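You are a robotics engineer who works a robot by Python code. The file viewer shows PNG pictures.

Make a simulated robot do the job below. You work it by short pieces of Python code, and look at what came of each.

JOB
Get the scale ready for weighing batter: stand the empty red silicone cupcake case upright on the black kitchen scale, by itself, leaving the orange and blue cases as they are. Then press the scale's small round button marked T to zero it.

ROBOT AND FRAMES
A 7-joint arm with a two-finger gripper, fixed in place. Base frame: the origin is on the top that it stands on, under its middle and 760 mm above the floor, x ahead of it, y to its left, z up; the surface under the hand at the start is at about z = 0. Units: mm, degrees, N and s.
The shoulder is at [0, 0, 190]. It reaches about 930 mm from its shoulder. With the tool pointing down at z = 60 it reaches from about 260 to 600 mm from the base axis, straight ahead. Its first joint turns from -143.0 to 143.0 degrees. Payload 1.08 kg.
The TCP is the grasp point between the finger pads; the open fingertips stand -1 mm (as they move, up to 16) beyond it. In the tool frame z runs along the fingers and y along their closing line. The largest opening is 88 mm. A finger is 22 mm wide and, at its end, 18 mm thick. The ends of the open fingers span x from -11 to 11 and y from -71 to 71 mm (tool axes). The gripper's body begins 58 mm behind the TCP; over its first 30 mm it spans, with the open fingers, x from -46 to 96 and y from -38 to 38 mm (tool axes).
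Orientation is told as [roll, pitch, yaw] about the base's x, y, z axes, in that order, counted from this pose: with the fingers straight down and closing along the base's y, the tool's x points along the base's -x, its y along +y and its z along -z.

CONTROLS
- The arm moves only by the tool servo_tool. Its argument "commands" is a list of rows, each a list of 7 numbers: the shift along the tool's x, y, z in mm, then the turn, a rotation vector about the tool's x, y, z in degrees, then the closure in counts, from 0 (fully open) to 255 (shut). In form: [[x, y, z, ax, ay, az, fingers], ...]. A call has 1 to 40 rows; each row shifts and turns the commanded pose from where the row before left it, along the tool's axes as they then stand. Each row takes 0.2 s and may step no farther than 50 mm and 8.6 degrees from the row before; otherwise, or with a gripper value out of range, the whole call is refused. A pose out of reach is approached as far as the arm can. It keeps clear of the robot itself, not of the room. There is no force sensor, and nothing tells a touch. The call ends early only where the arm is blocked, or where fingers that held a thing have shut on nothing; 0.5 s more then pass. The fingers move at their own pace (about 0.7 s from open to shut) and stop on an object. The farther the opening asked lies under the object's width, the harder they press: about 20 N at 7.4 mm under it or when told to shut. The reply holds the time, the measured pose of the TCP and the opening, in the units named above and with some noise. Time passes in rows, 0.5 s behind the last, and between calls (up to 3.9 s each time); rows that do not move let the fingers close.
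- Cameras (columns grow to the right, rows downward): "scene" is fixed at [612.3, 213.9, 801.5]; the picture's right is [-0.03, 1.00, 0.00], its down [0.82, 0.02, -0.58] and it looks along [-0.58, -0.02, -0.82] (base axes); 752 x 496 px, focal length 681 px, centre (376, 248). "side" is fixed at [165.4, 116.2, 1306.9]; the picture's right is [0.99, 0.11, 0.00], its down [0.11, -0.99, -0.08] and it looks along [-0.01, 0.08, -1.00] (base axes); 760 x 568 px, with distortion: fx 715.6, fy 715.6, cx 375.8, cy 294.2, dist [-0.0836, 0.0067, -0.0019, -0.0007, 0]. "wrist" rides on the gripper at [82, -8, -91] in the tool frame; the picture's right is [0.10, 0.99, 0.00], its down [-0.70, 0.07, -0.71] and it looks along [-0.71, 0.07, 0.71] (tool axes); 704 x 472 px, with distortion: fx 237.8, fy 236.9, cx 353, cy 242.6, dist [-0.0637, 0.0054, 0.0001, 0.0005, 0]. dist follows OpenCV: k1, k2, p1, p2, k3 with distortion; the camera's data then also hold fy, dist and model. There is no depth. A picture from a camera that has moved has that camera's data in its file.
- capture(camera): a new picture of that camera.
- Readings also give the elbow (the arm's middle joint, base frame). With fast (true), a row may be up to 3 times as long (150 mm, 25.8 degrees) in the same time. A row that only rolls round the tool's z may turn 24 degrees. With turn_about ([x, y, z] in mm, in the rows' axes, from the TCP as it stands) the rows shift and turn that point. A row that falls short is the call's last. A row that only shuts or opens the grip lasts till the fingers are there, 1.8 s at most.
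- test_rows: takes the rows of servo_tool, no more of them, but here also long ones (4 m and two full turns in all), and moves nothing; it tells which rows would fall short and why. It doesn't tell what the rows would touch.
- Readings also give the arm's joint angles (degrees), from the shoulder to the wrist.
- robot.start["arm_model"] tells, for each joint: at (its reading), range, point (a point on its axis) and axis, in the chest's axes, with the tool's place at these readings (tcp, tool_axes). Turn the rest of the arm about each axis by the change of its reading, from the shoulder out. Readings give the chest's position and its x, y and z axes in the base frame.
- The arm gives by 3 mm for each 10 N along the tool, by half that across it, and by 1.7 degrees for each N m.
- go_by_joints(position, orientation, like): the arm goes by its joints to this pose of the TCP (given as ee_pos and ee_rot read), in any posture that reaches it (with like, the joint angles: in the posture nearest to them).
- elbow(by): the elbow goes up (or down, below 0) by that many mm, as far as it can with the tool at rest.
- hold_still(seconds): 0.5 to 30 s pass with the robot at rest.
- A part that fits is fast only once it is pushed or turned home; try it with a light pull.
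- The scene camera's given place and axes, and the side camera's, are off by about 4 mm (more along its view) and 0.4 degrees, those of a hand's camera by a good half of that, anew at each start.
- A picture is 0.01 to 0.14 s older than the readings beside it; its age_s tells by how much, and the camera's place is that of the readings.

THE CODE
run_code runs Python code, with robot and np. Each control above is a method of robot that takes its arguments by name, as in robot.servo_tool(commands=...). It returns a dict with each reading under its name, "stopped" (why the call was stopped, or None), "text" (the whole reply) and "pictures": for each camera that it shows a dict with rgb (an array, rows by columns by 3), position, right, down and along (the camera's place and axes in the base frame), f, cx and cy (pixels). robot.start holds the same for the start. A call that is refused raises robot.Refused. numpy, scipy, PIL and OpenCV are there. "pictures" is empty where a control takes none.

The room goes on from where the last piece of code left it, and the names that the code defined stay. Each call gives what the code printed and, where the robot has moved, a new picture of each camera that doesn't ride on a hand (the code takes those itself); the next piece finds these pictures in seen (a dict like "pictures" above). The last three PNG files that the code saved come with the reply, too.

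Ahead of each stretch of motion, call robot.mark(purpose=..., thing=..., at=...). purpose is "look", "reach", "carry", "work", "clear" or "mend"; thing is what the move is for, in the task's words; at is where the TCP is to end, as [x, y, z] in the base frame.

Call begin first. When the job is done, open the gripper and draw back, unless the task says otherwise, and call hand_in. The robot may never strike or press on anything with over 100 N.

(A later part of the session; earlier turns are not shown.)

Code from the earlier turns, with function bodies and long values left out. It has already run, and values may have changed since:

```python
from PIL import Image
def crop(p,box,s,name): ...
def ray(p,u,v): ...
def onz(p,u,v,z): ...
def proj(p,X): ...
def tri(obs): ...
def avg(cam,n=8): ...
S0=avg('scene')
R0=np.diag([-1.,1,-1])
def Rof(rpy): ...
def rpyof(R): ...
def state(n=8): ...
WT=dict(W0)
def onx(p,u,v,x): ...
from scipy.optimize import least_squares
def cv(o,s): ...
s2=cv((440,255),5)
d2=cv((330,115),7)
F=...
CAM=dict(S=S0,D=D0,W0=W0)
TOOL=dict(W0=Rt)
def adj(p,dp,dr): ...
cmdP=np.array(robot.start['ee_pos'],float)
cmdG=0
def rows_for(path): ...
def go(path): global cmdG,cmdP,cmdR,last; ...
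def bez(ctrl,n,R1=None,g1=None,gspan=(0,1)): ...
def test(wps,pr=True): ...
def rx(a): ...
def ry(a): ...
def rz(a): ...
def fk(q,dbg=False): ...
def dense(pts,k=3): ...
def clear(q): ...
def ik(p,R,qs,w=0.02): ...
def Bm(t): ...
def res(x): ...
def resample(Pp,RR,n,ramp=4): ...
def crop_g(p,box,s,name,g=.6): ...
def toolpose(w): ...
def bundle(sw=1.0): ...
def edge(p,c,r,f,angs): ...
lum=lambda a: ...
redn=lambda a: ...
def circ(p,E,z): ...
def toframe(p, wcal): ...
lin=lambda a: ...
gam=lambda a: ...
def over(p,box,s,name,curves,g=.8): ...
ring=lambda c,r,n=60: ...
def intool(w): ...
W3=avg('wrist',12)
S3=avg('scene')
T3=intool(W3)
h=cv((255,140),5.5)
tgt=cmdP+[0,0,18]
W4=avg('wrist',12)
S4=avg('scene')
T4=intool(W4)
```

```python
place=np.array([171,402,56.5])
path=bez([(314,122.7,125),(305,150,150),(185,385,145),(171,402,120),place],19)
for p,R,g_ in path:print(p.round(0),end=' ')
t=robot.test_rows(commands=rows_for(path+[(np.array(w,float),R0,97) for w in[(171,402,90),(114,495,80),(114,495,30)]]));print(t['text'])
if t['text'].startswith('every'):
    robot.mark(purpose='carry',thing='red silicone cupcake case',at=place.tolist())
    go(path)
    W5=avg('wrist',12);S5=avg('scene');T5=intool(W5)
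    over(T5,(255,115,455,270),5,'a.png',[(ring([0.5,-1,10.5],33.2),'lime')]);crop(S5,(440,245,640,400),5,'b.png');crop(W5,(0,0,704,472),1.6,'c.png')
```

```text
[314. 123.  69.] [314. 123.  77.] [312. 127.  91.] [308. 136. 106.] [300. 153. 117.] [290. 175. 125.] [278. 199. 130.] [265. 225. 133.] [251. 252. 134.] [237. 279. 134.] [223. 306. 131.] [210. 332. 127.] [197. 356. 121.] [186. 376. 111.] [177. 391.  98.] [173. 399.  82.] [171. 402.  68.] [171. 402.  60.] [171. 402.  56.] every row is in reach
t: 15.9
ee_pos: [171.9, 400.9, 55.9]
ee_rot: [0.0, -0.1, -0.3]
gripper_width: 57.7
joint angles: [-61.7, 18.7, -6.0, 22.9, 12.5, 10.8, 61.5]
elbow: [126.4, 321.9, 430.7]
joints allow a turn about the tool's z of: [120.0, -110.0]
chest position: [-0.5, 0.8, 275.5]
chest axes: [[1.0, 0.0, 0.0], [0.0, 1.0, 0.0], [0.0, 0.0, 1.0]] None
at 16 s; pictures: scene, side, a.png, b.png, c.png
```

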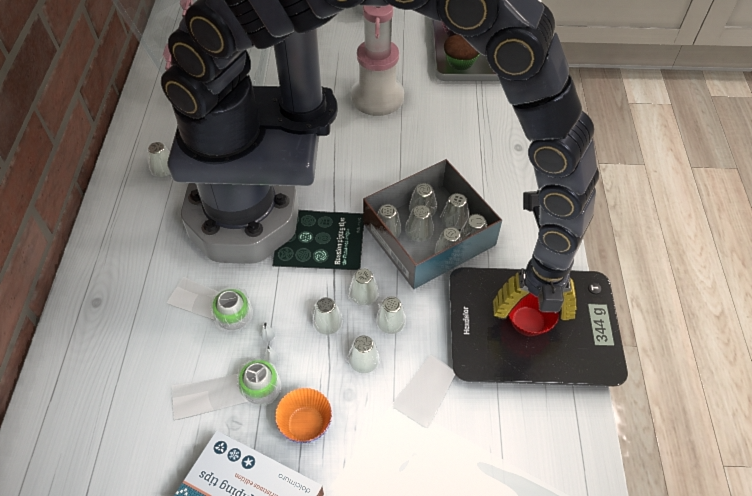

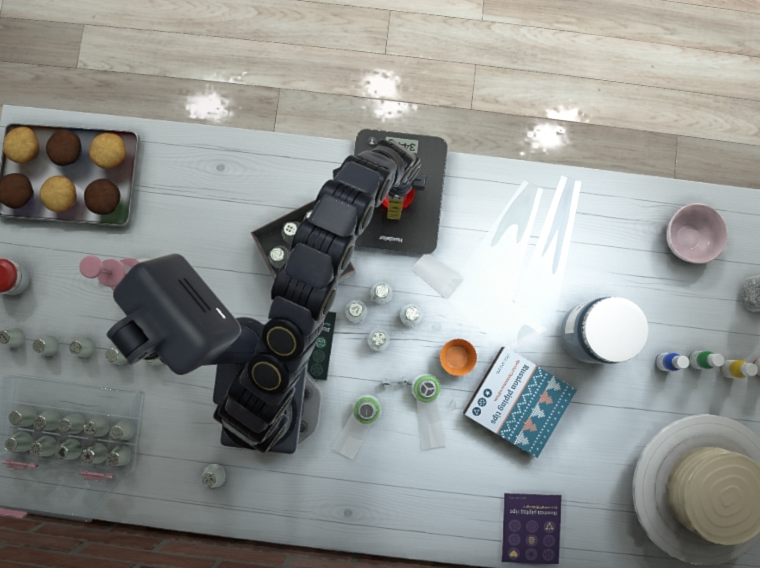

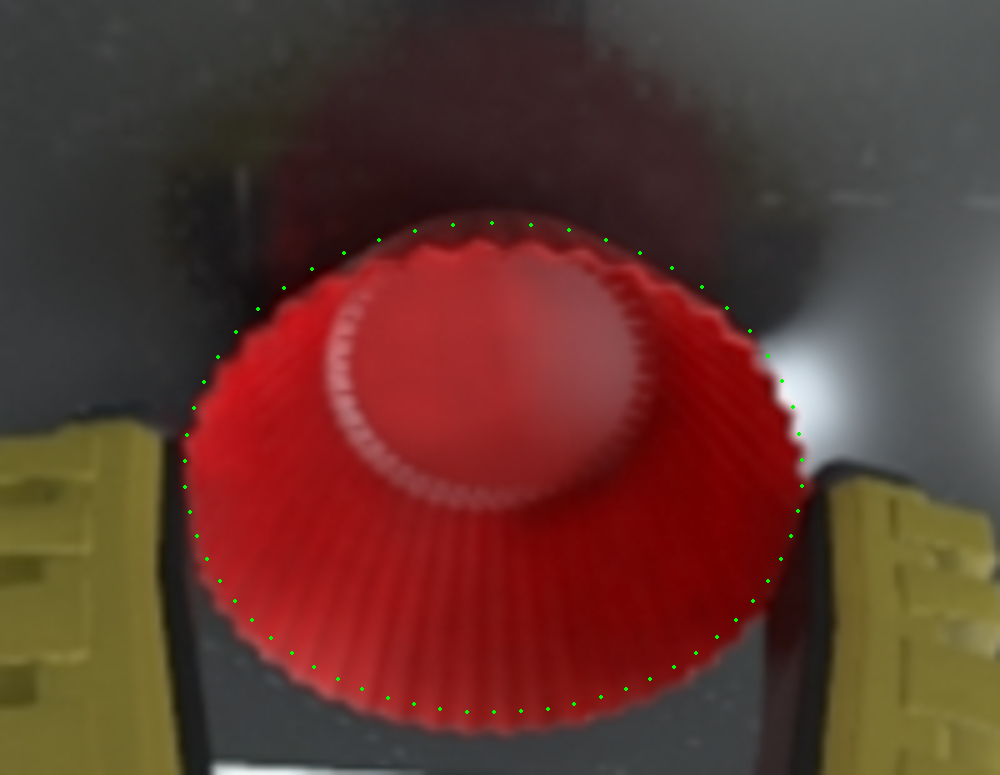

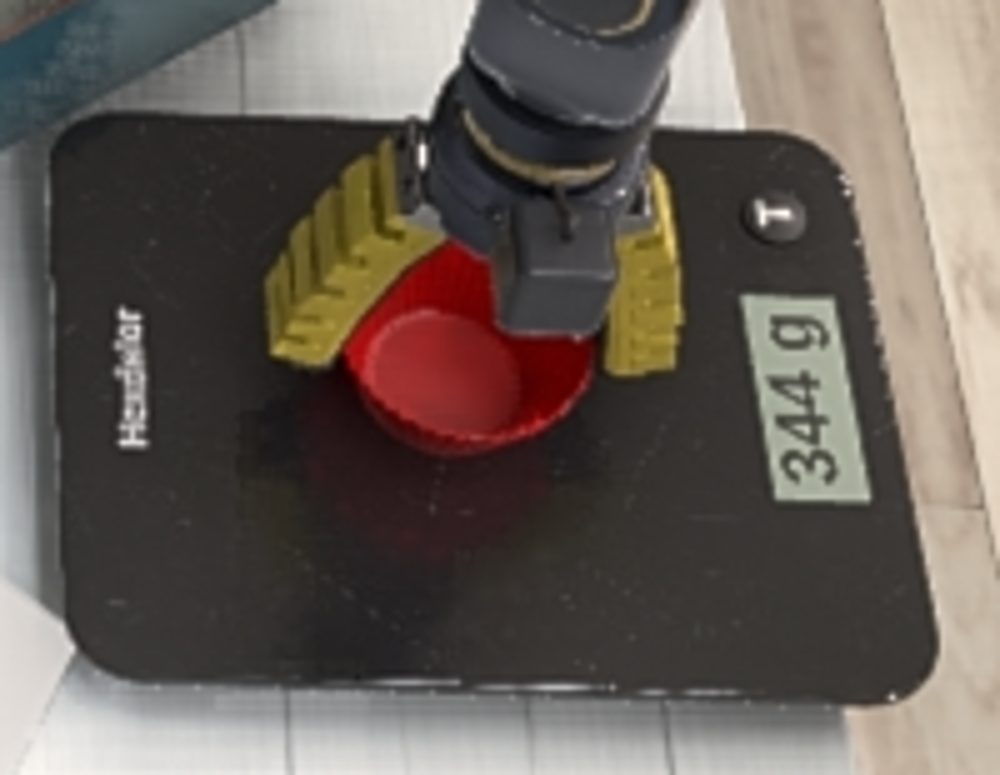

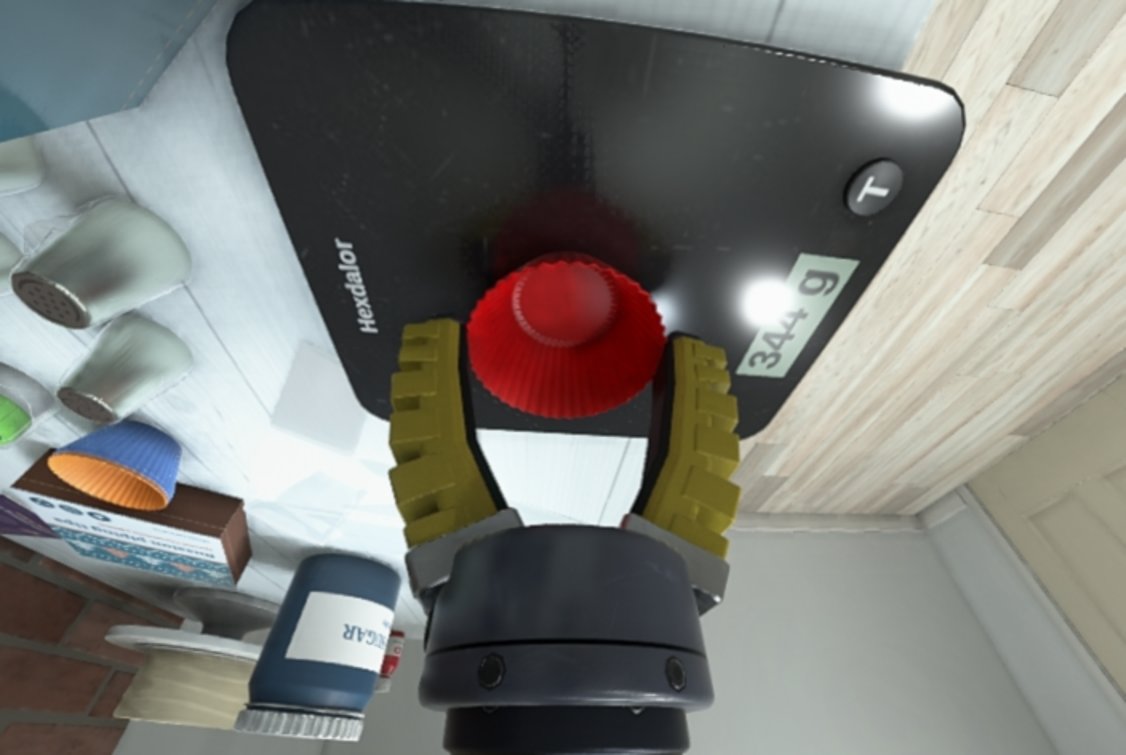

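```python
crop_g(W5,(440,0,620,290),4,'a.png',.7);crop_g(W5,(515,90,580,145),14,'b.png',.6);crop_g(S0,(580,272,612,304),25,'c.png',.5)
```

```text
at 16 s; pictures: a.png, b.png, c.png
```

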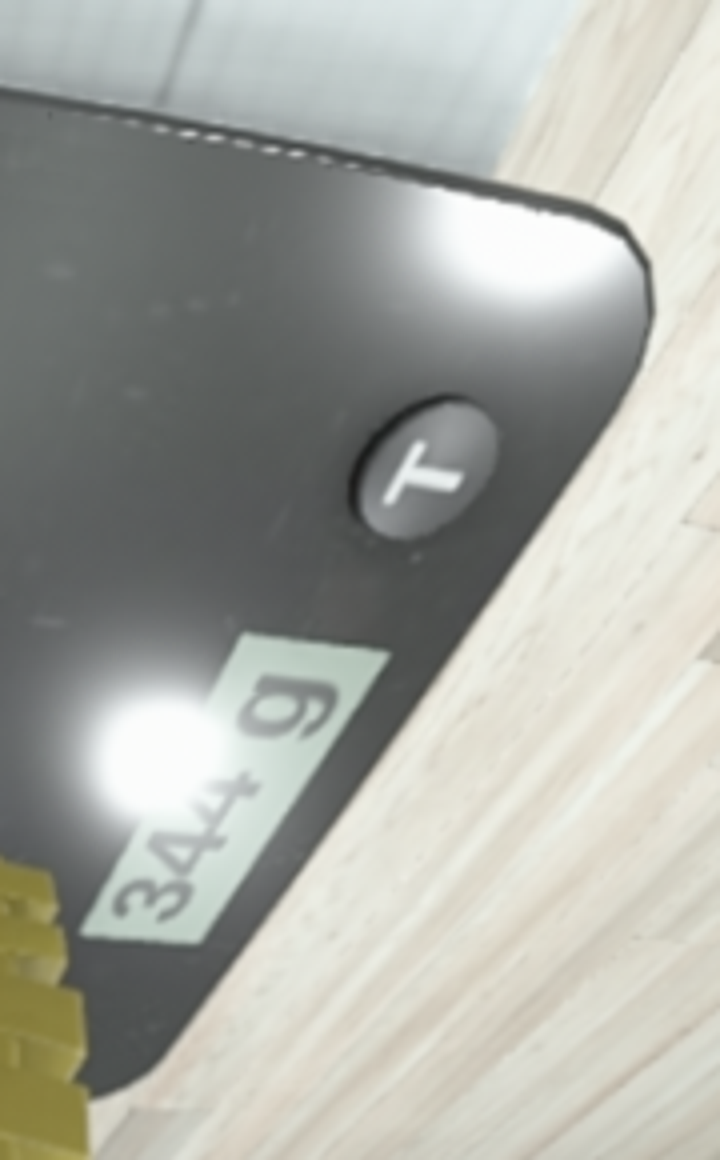

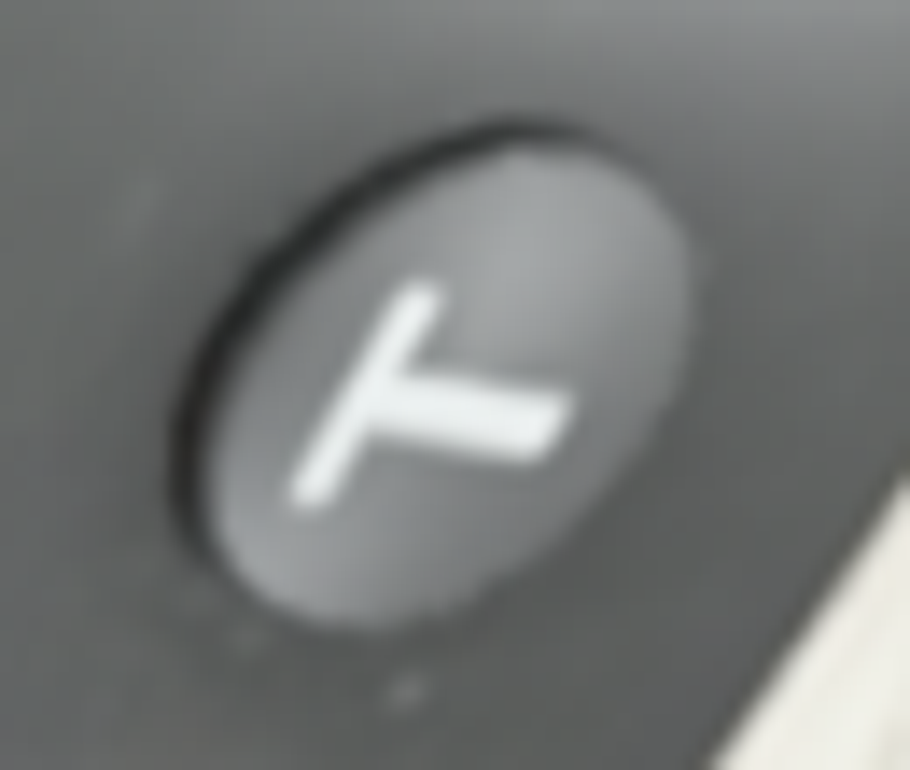

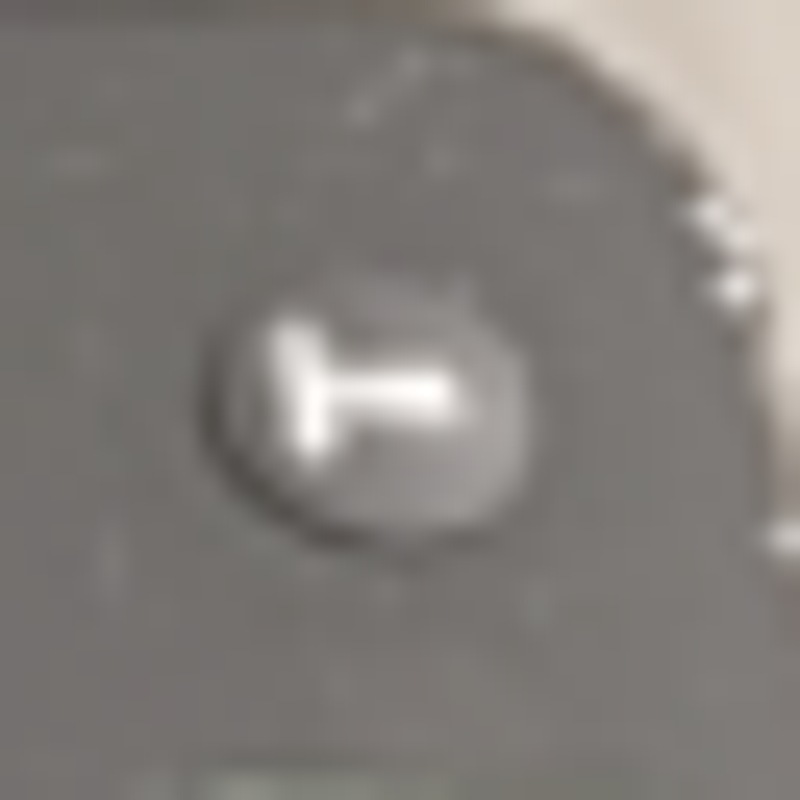

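```python
w5=cv((440,0),4);w5b=cv((515,90),14);w5c=cv((0,0),1.6)
CAM['W5']=W5;p5,TOOL['W5']=toolpose(W5)
F['T']['W5']=w5b(447,413);F['T']['S']=cv((580,272),25)(372,393)
F['e1']['W5']=w5(243,631);F['e2']['W5']=w5(392,652);F['e3']['W5']=w5(200,945);F['e4']['W5']=w5(79,936)
F['u2']['W5']=w5c(50,299);F['u3']['W5']=w5c(86,405)
C,X,cal=bundle()
for n in('T','e1','e2','e3','e4','u2','u3'):print(n,X[n].round(1))
print(p5,toolpose(C['W5'])[0],fk(np.array(last['joint angles']))[0],toframe(C['S'],C['W5'])[1])
zt=X['T'][2]
print(circ(C['W5'],[w5b(*q) for q in[(205,470),(240,575),(370,630),(520,565),(640,440),(692,300),(650,180),(530,145),(390,195),(270,310)]],zt))
print('edge',onz(C['W5'],*w5(497,165),0),onz(C['W5'],*w5(575,10),0),onz(C['D'],*d2(170,175),0),onz(C['S'],*s2(745,70),0))
for dz in (1,1.5,2,3):print(dz,[np.linalg.norm((onz(C['W5'],*w5b(*q),zt-dz)-X['T'])[:2]).round(1) for q in[(168,450),(245,280),(380,165)]])
```

```text
rms 0.6315108795168943
[[-1.07 -2.82  0.73  0.5  -0.15  0.19]
 [ 0.71 -0.5  -1.14 -0.24 -0.11  0.11]
 [-0.09  0.78  0.69 -0.29 -0.11  0.11]
 [-0.29  0.36  0.01  0.11  0.02 -0.23]
 [ 0.67  0.1  -0.43  0.05 -0.05  0.  ]
 [-0.26 -0.23  0.18 -0.05 -0.03  0.08]]
T [115.7 498.3  19.2]
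e1 [140.2 485.9  16.9]
e2 [140.2 510.8  17.1]
e3 [201.2 510.8  17.8]
e4 [201.3 486.   17.7]
u2 [165.  223.6  43.5]
u3 [222.9 190.6  43.6]
[170.61133993 401.54849889  56.31393965] [170.66950571 402.42986936  56.03667361] [170.69701677 400.4425637   56.65269112] [170.42741725 403.16875529  56.46841927]
(array([115.17, 497.87,   8.74]), np.float64(0.16))
edge [ 83.08613359 499.40405814   0.        ] [ 67.74681244 499.28908804   0.        ] [ 81.85617215 502.7377753    0.        ] [ 72.4024309  501.70838822   0.        ]
1 [np.float64(9.8), np.float64(10.3), np.float64(10.3)]
1.5 [np.float64(9.5), np.float64(9.9), np.float64(9.9)]
2 [np.float64(9.2), np.float64(9.6), np.float64(9.6)]
3 [np.float64(8.6), np.float64(8.8), np.float64(9.0)]
at 16 s; pictures: none, as the robot has not moved
```

```python
hov=np.array([115.5,524,48.])
sv=(cmdP.copy(),cmdG);cmdG=62
path=bez([(171,402,105),(165,415,110),(115.5,524,110),hov],12,g1=125,gspan=(5/12,8/12));cmdG=sv[1]
for p,R,g_ in path:print(p.round(0),round(g_),end=' ')
rel=[(cmdP.copy(),R0,62)]
t=robot.test_rows(commands=rows_for(rel+path+[(hov-[0,0,20],R0,125)]));print(t['text'])
if t['text'].startswith('every'):
    robot.mark(purpose='clear',thing='red silicone cupcake case',at=cmdP.tolist())
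    go(rel)
    if last['gripper_width']>62:
        robot.mark(purpose='reach',thing="scale's round button marked T",at=hov.tolist())
        go(path)
    W6=avg('wrist',12);S6=avg('scene');T6=intool(W6)
    crop_g(W6,(240,130,460,290),5,'a.png',.6);crop(S6,(460,210,680,400),5,'b.png');crop(W6,(0,0,704,472),1.6,'c.png')
```

```text
[171. 402.  60.] 62 [171. 403.  70.] 62 [169. 407.  85.] 62 [163. 420.  97.] 62 [154. 440. 101.] 62 [144. 461. 100.] 83 [135. 482.  95.] 104 [126. 500.  87.] 125 [120. 514.  75.] 125 [117. 522.  62.] 125 [116. 524.  52.] 125 [116. 524.  48.] 125 every row is in reach
t: 16.7
ee_pos: [172.0, 400.5, 54.8]
ee_rot: [0.0, -0.2, 0.2]
gripper_width: 68.4
joint angles: [-61.7, 18.8, -6.0, 22.9, 12.3, 10.7, 61.0]
elbow: [127.8, 321.3, 429.4]
joints allow a turn about the tool's z of: [120.0, -110.0]
chest position: [-0.5, 0.8, 275.5]
chest axes: [[1.0, 0.0, 0.0], [0.0, 1.0, 0.0], [0.0, 0.0, 1.0]] None
t: 19.6
ee_pos: [114.2, 522.7, 48.7]
ee_rot: [0.0, -0.2, -0.3]
gripper_width: 46.8
joint angles: [-60.7, 25.2, -12.7, 11.1, 7.0, 19.6, 82.1]
elbow: [92.9, 374.8, 376.7]
joints allow a turn about the tool's z of: [90.0, -260.0]
chest position: [-0.5, 0.8, 275.5]
chest axes: [[1.0, 0.0, 0.0], [0.0, 1.0, 0.0], [0.0, 0.0, 1.0]] None
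at 20 s; pictures: scene, side, a.png, b.png, c.png
```

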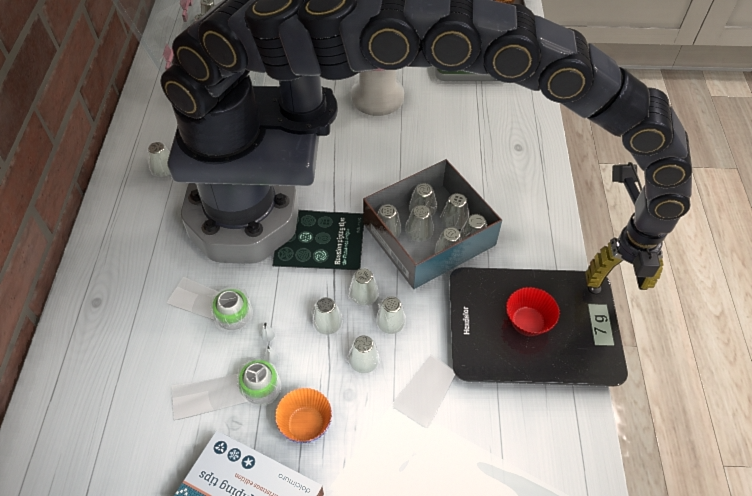

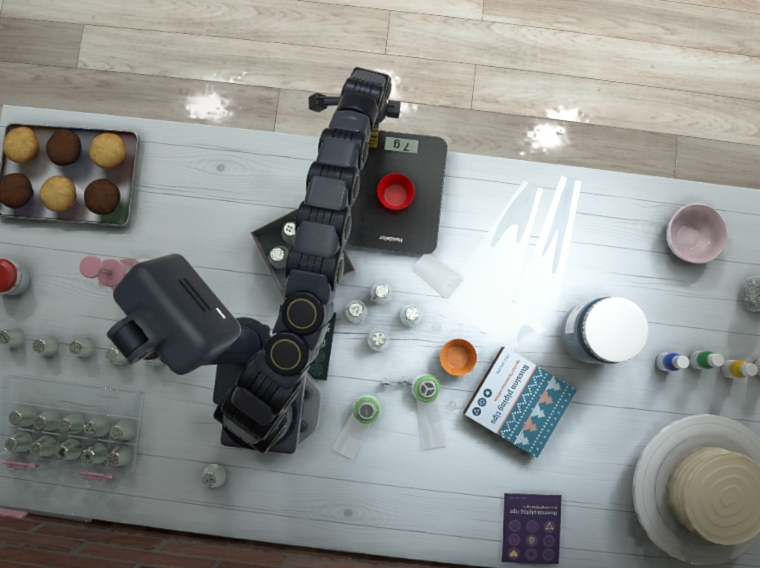

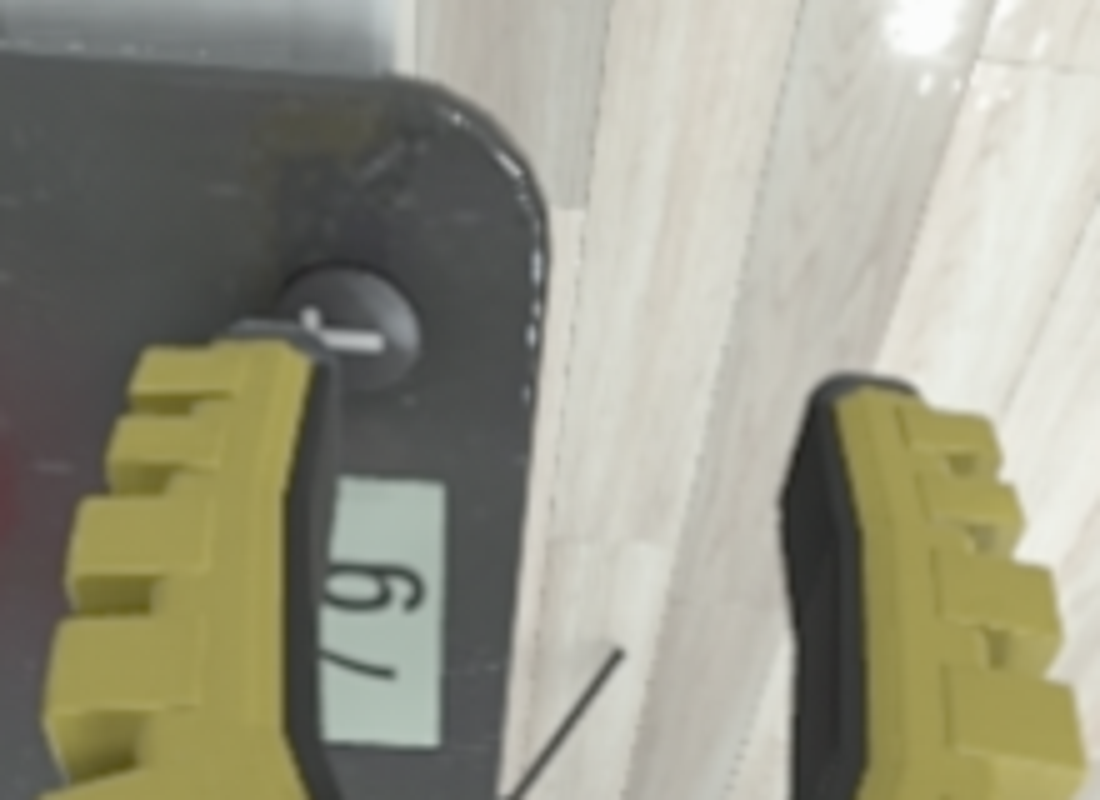

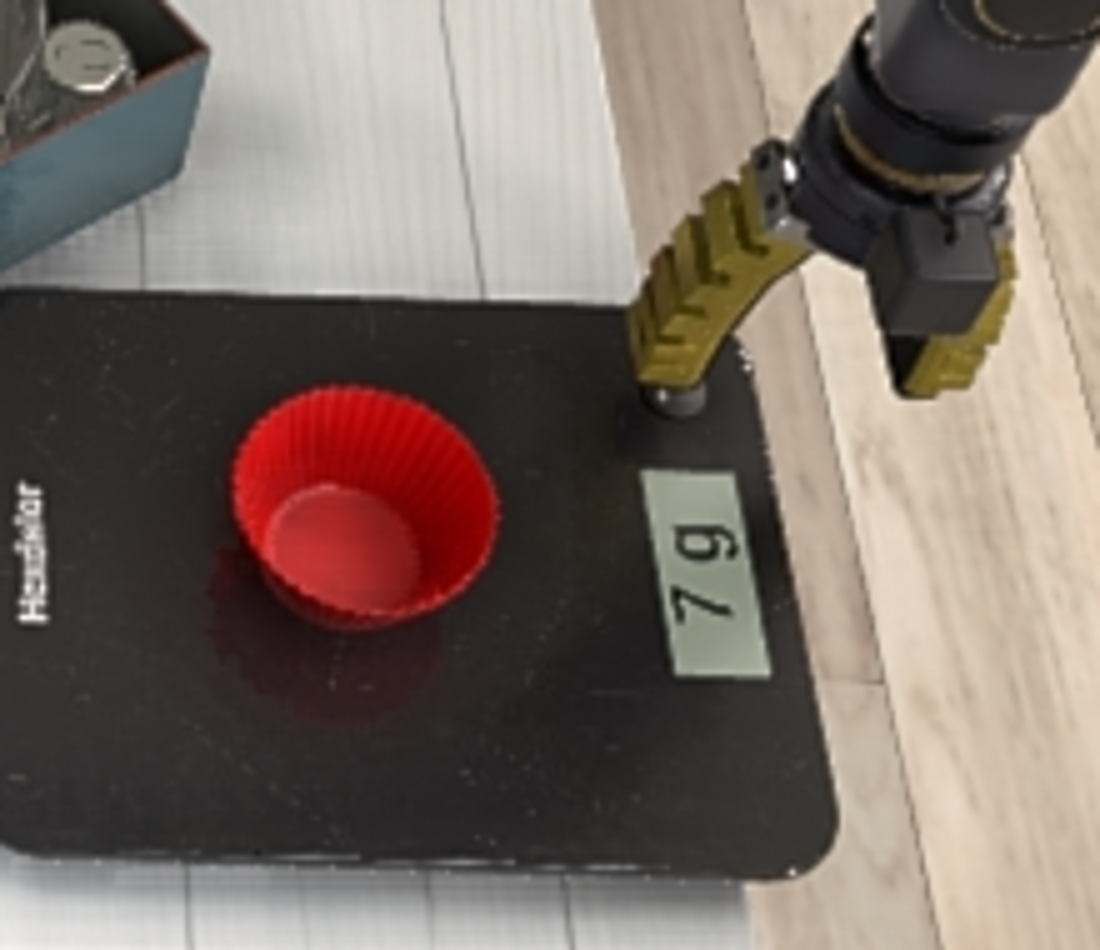

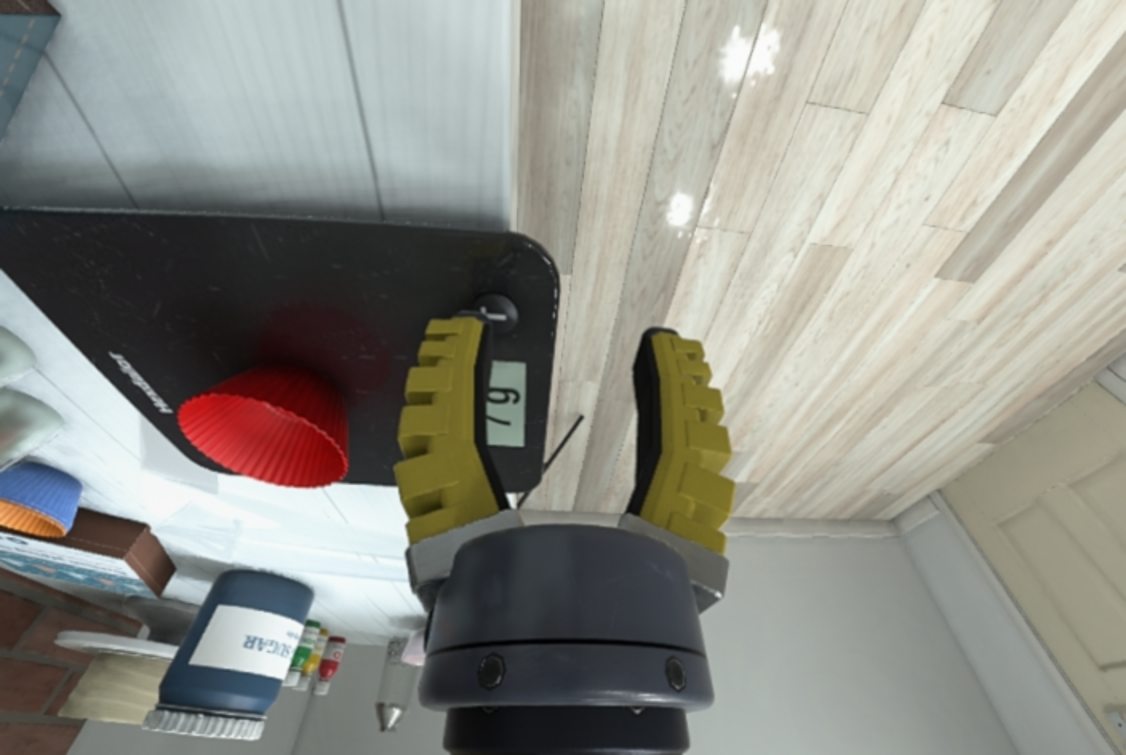

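```python
k=cv((240,130),5)
CAM['W6']=W6;p6,TOOL['W6']=toolpose(W6)
F['T']['W6']=k(343,339);F['e1']['W6']=k(337,477);F['e2']['W6']=k(446,484);F['e3']['W6']=k(440,747)
C,X,cal=bundle()
St,o6,R6=toframe(dict(C['S'],rgb=S6['rgb']),C['W6'])
print(X['T'],o6,p6,fk(np.array(last['joint angles']))[0])
print('button in tool',R6.T@(X['T']-o6),'plate',R6.T@(X['e1']-o6))
for u,v in[(328,345),(295,322),(240,318),(212,338),(142,347)]:print(onx(WT,*k(u,v),9.5).round(1))
for u,v in[(815,390),(845,372),(895,378)]:print(onx(WT,*k(u,v),9.5).round(1))
print('edge',onz(C['W6'],*k(392,40),0),onz(C['W6'],*k(378,40),0),onz(C['W6'],*k(413,40),-25))
over(St,(570,245,670,305),10,'a.png',[([[-9.5,-28,14.5],[-9.5,-33.5,14.5],[-9.5,26,14.5],[-9.5,31.5,14.5]],'cyan')],.5)
```

```text
rms 2.5560798391910744
[[-0.94 -2.88  0.56  0.44 -0.15  0.17]
 [ 0.74 -0.29 -1.52 -0.27 -0.12  0.08]
 [-0.06  0.72  0.8  -0.2  -0.15  0.19]
 [-0.09  0.32 -0.2   0.13  0.02 -0.18]
 [ 0.78 -0.14 -0.43  0.05 -0.05  0.03]
 [ 0.16 -0.11 -0.16 -0.1  -0.01  0.06]
 [-0.9   0.16  0.6   0.02 -0.03 -0.05]]
[116.12078726 497.13256439  19.52688297] [114.4566351  524.68975265  47.82613416] [115.20700423 523.07012894  47.29330802] [115.52244209 522.37156836  47.76383715]
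button in tool [ -1.60761904 -27.72281272  28.1403067 ] plate [-26.40757977 -39.07980042  31.43537689]
[  9.5 -26.7  11.1]
[  9.5 -30.7  14.7]
[  9.5 -36.4  14.7]
[  9.5 -38.5  10.7]
[  9.5 -45.    8.2]
[ 9.5 24.1 10.4]
[ 9.5 28.  14.2]
[ 9.5 33.5 13.9]
edge [ 87.58197289 500.90513608   0.        ] [ 87.72094706 499.29660874   0.        ] [ 97.40494878 501.11080996 -25.        ]
at 20 s; pictures: a.png
```

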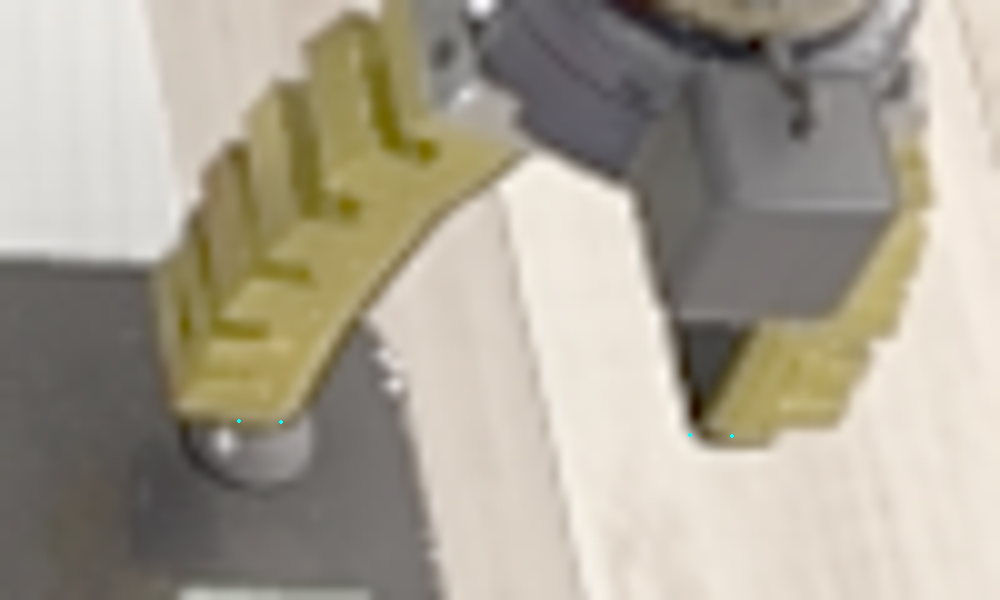

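```python
del F['e1']['W6']
C,X,cal=bundle()
St,o6,R6=toframe(dict(C['S'],rgb=S6['rgb']),C['W6'])
b=R6.T@(X['T']-o6);print('button in tool',b,'plate',R6.T@(X['e2']-o6))
if abs(b[2]-28.3)<1.5 and abs(b[1]+27.5)<1.5:
    tgt=cmdP+[0.5,b[1]+30.3,-(b[2]-14.7+3.2)];print(tgt)
    robot.mark(purpose='work',thing="scale's round button marked T",at=tgt.tolist())
    go(bez([tgt+[0,0,9],tgt],5))
    W7=avg('wrist',6);S7=avg('scene',4)
    crop_g(W7,(240,130,460,310),5,'a.png',.6);crop(S7,(460,210,680,400),5,'b.png')
```

```text
rms 0.6259790482164765
[[-0.97 -2.91  0.39  0.45 -0.14  0.18]
 [ 0.74 -0.36 -1.66 -0.27 -0.12  0.09]
 [-0.06  0.74  0.88 -0.2  -0.16  0.18]
 [-0.16  0.22 -0.14  0.13  0.02 -0.19]
 [ 0.71 -0.13 -0.41  0.05 -0.05  0.03]
 [ 0.09 -0.09 -0.07 -0.09 -0.    0.04]
 [-0.57  0.23  0.35  0.02 -0.04 -0.03]]
button in tool [ -1.21526126 -27.75973149  27.77081916] plate [-25.6081061  -15.00476252  30.58912788]
[116.         526.54026851  31.72918084]
t: 20.7
ee_pos: [115.0, 525.8, 33.8]
ee_rot: [-0.1, -0.2, -0.4]
gripper_width: 47.2
joint angles: [-60.6, 26.2, -12.6, 10.4, 5.5, 19.6, 82.9]
elbow: [97.8, 379.0, 366.0]
joints allow a turn about the tool's z of: [90.0, -260.0]
chest position: [-0.5, 0.8, 275.5]
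chest axes: [[1.0, 0.0, 0.0], [0.0, 1.0, 0.0], [0.0, 0.0, 1.0]] None
at 21 s; pictures: scene, side, a.png, b.png
```

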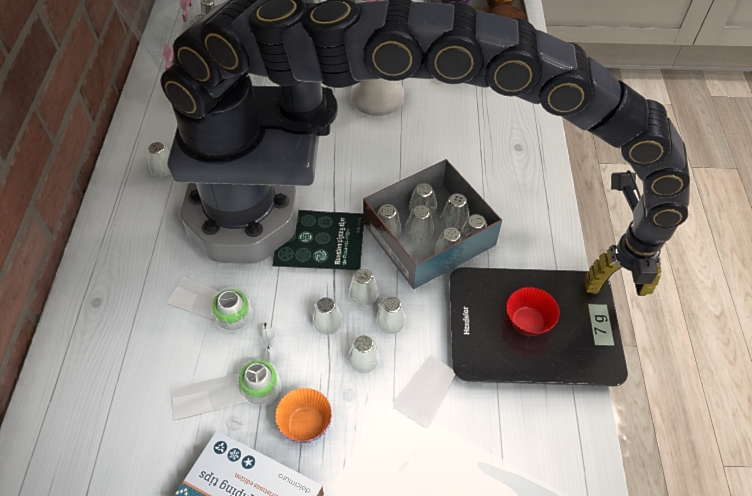

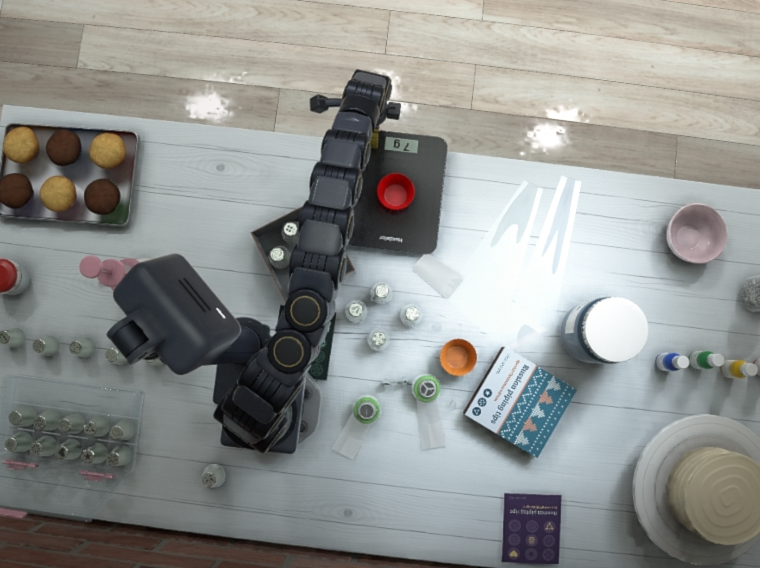

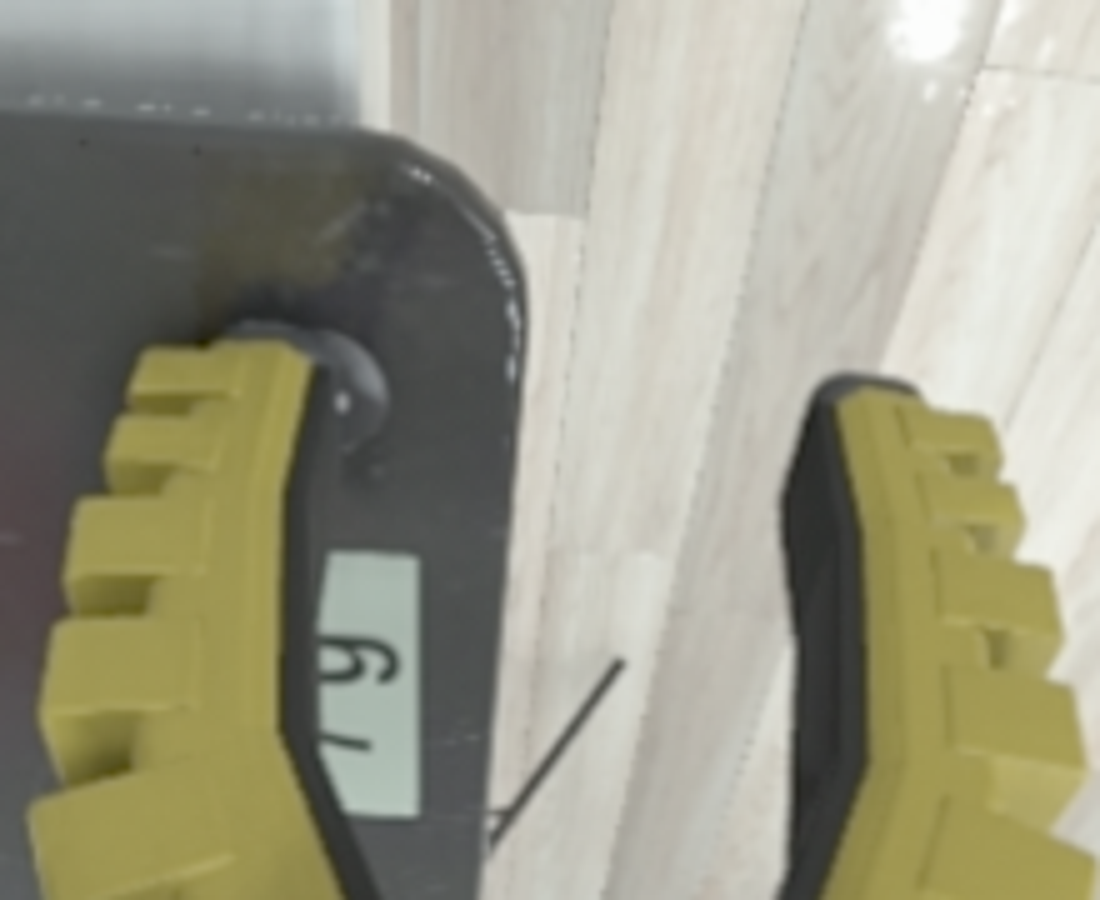

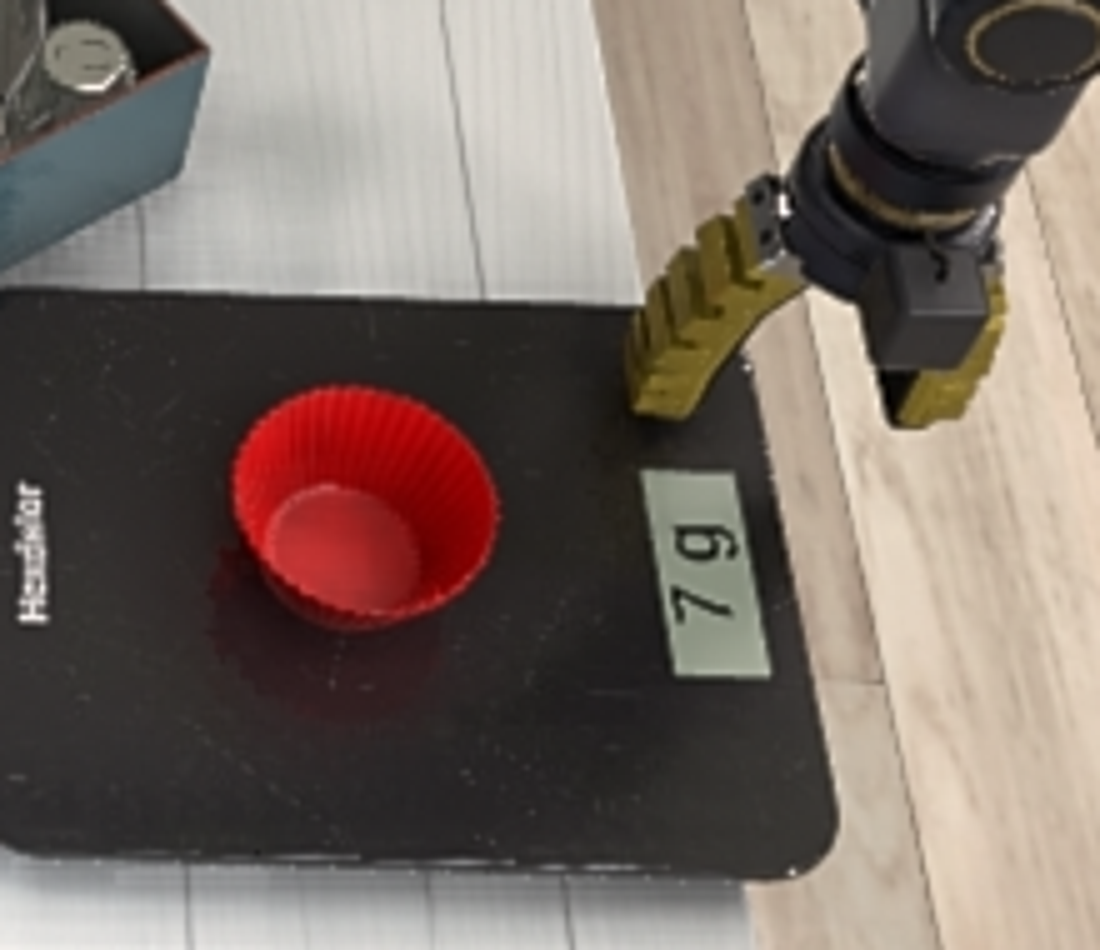

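```python
print(toolpose(W7)[0],fk(np.array(last['joint angles']))[0])
crop_g(W6,(285,170,345,240),14,'a.png',.5);crop_g(W7,(280,183,340,253),14,'b.png',.5)
zp=30.3
a=[onz(WT,*k(*q),zp) for q in[(446,484),(440,747),(48,466),(228,189)]]
bq=[k(421,556),k(419,818),k(8,537),k(175,251)]
s=least_squares(lambda d:(proj(WT,np.array(a)-d)-bq).ravel(),[0,0,14]);print(s.x,s.fun.round(2));d7=s.x
```

```text
[115.69702416 526.16741995  33.73871953] [115.9352186  525.59782341  33.76924449]
[ 0.49329435  2.09640177 13.45661293] [ 0.07 -0.17  0.34 -0.66 -1.68 -0.15  1.07  0.69]
at 21 s; pictures: a.png, b.png
```

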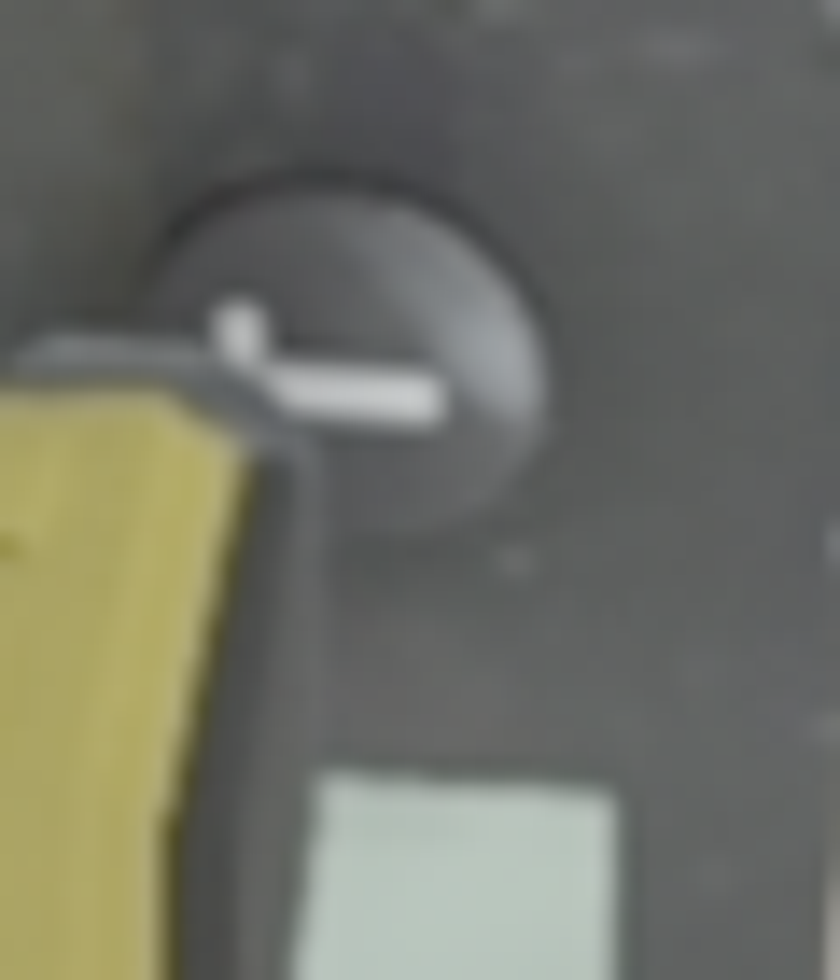

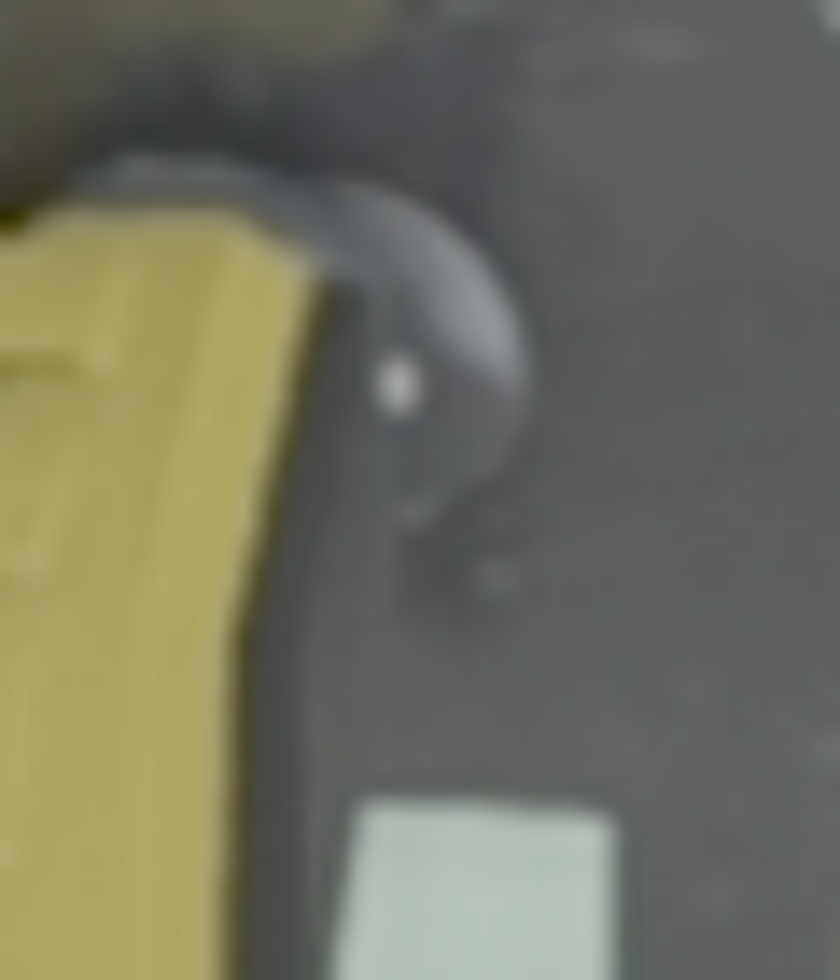

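```python
end=np.array([125,520,135.])
path=bez([cmdP+[0,0,60],end],8,g1=0,gspan=(3/8,7/8))
t=robot.test_rows(commands=rows_for(path));print(t['text'])
if t['text'].startswith('every'):
    robot.mark(purpose='clear',thing="scale's round button marked T",at=end.tolist())
    go(path)
    W8=avg('wrist',6);S8=avg('scene',4);D8=avg('side',4)
    crop(W8,(0,0,704,472),1.6,'a.png');crop(S8,(230,210,680,460),2.5,'b.png')
    Image.fromarray(np.clip(np.abs(S8['rgb']-S0['rgb'])*3,0,255).astype('uint8')).save('c.png')
```

```text
every row is in reach
t: 22.7
ee_pos: [126.5, 517.6, 134.3]
ee_rot: [-0.3, -0.2, -0.2]
gripper_width: 87.6
joint angles: [-60.3, 21.4, -12.2, 11.5, 11.0, 22.9, 78.8]
elbow: [91.2, 358.2, 440.5]
joints allow a turn about the tool's z of: [90.0, -260.0]
chest position: [-0.5, 0.8, 275.5]
chest axes: [[1.0, 0.0, 0.0], [0.0, 1.0, 0.0], [0.0, 0.0, 1.0]] None
at 23 s; pictures: scene, side, a.png, b.png, c.png
```

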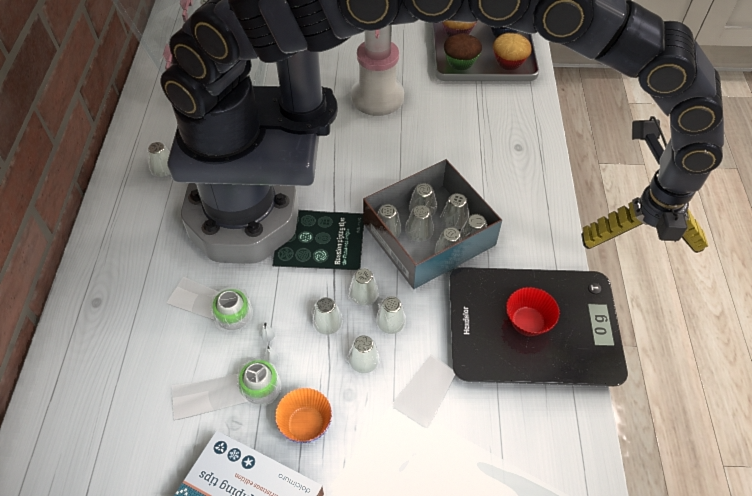

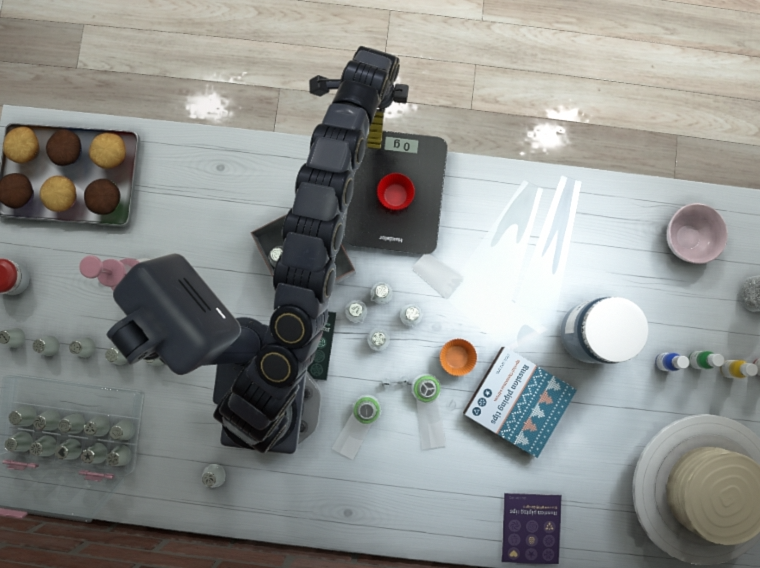

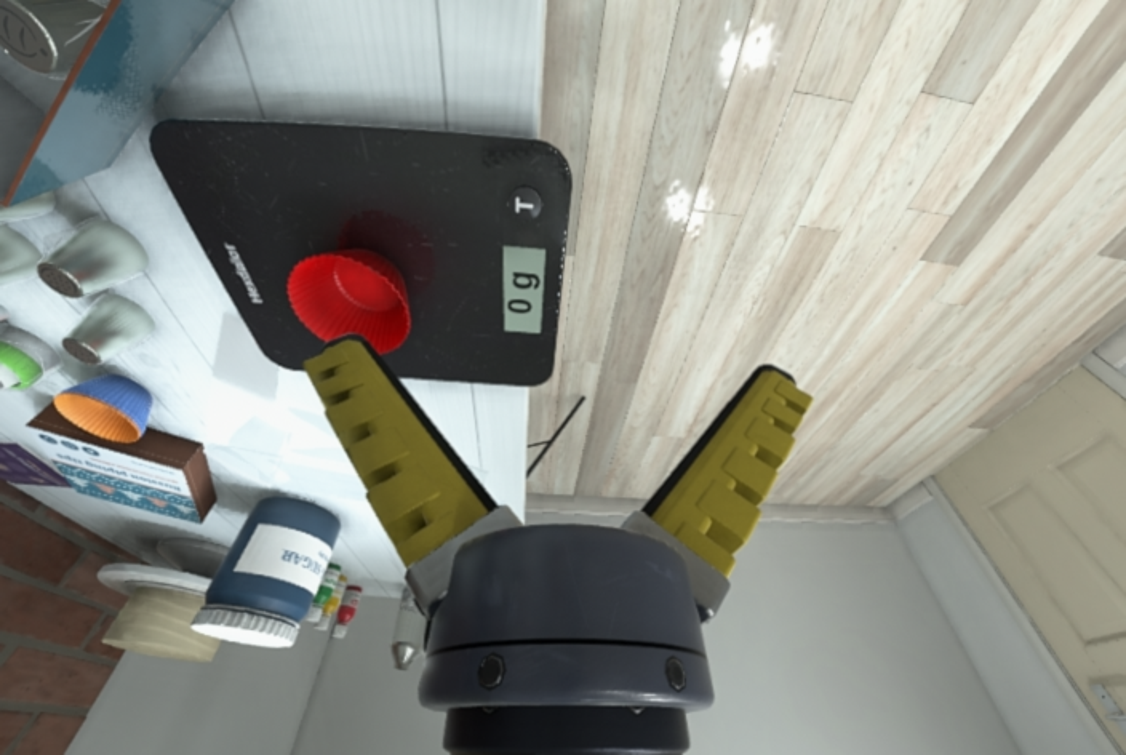

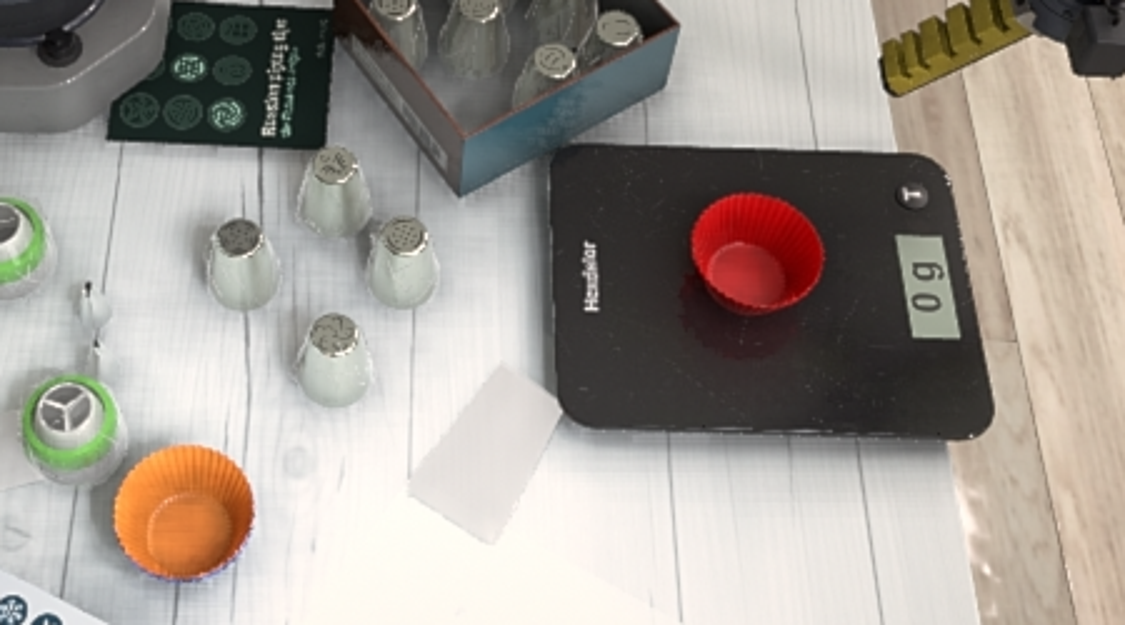

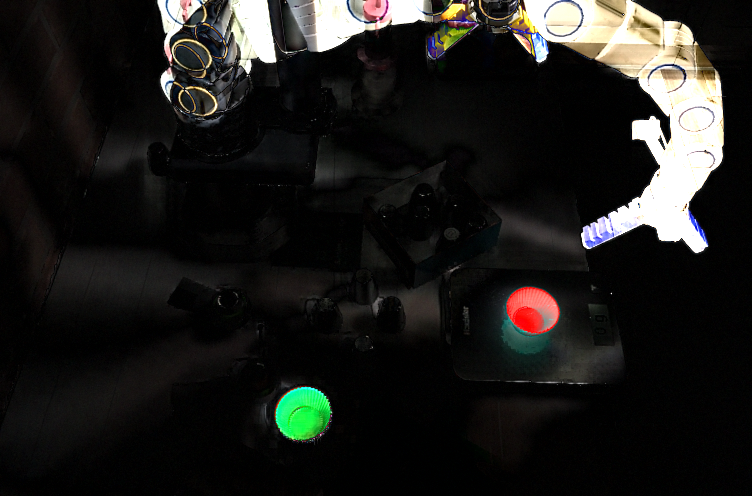

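Request:
hand_in()

```text
Handed in.
```

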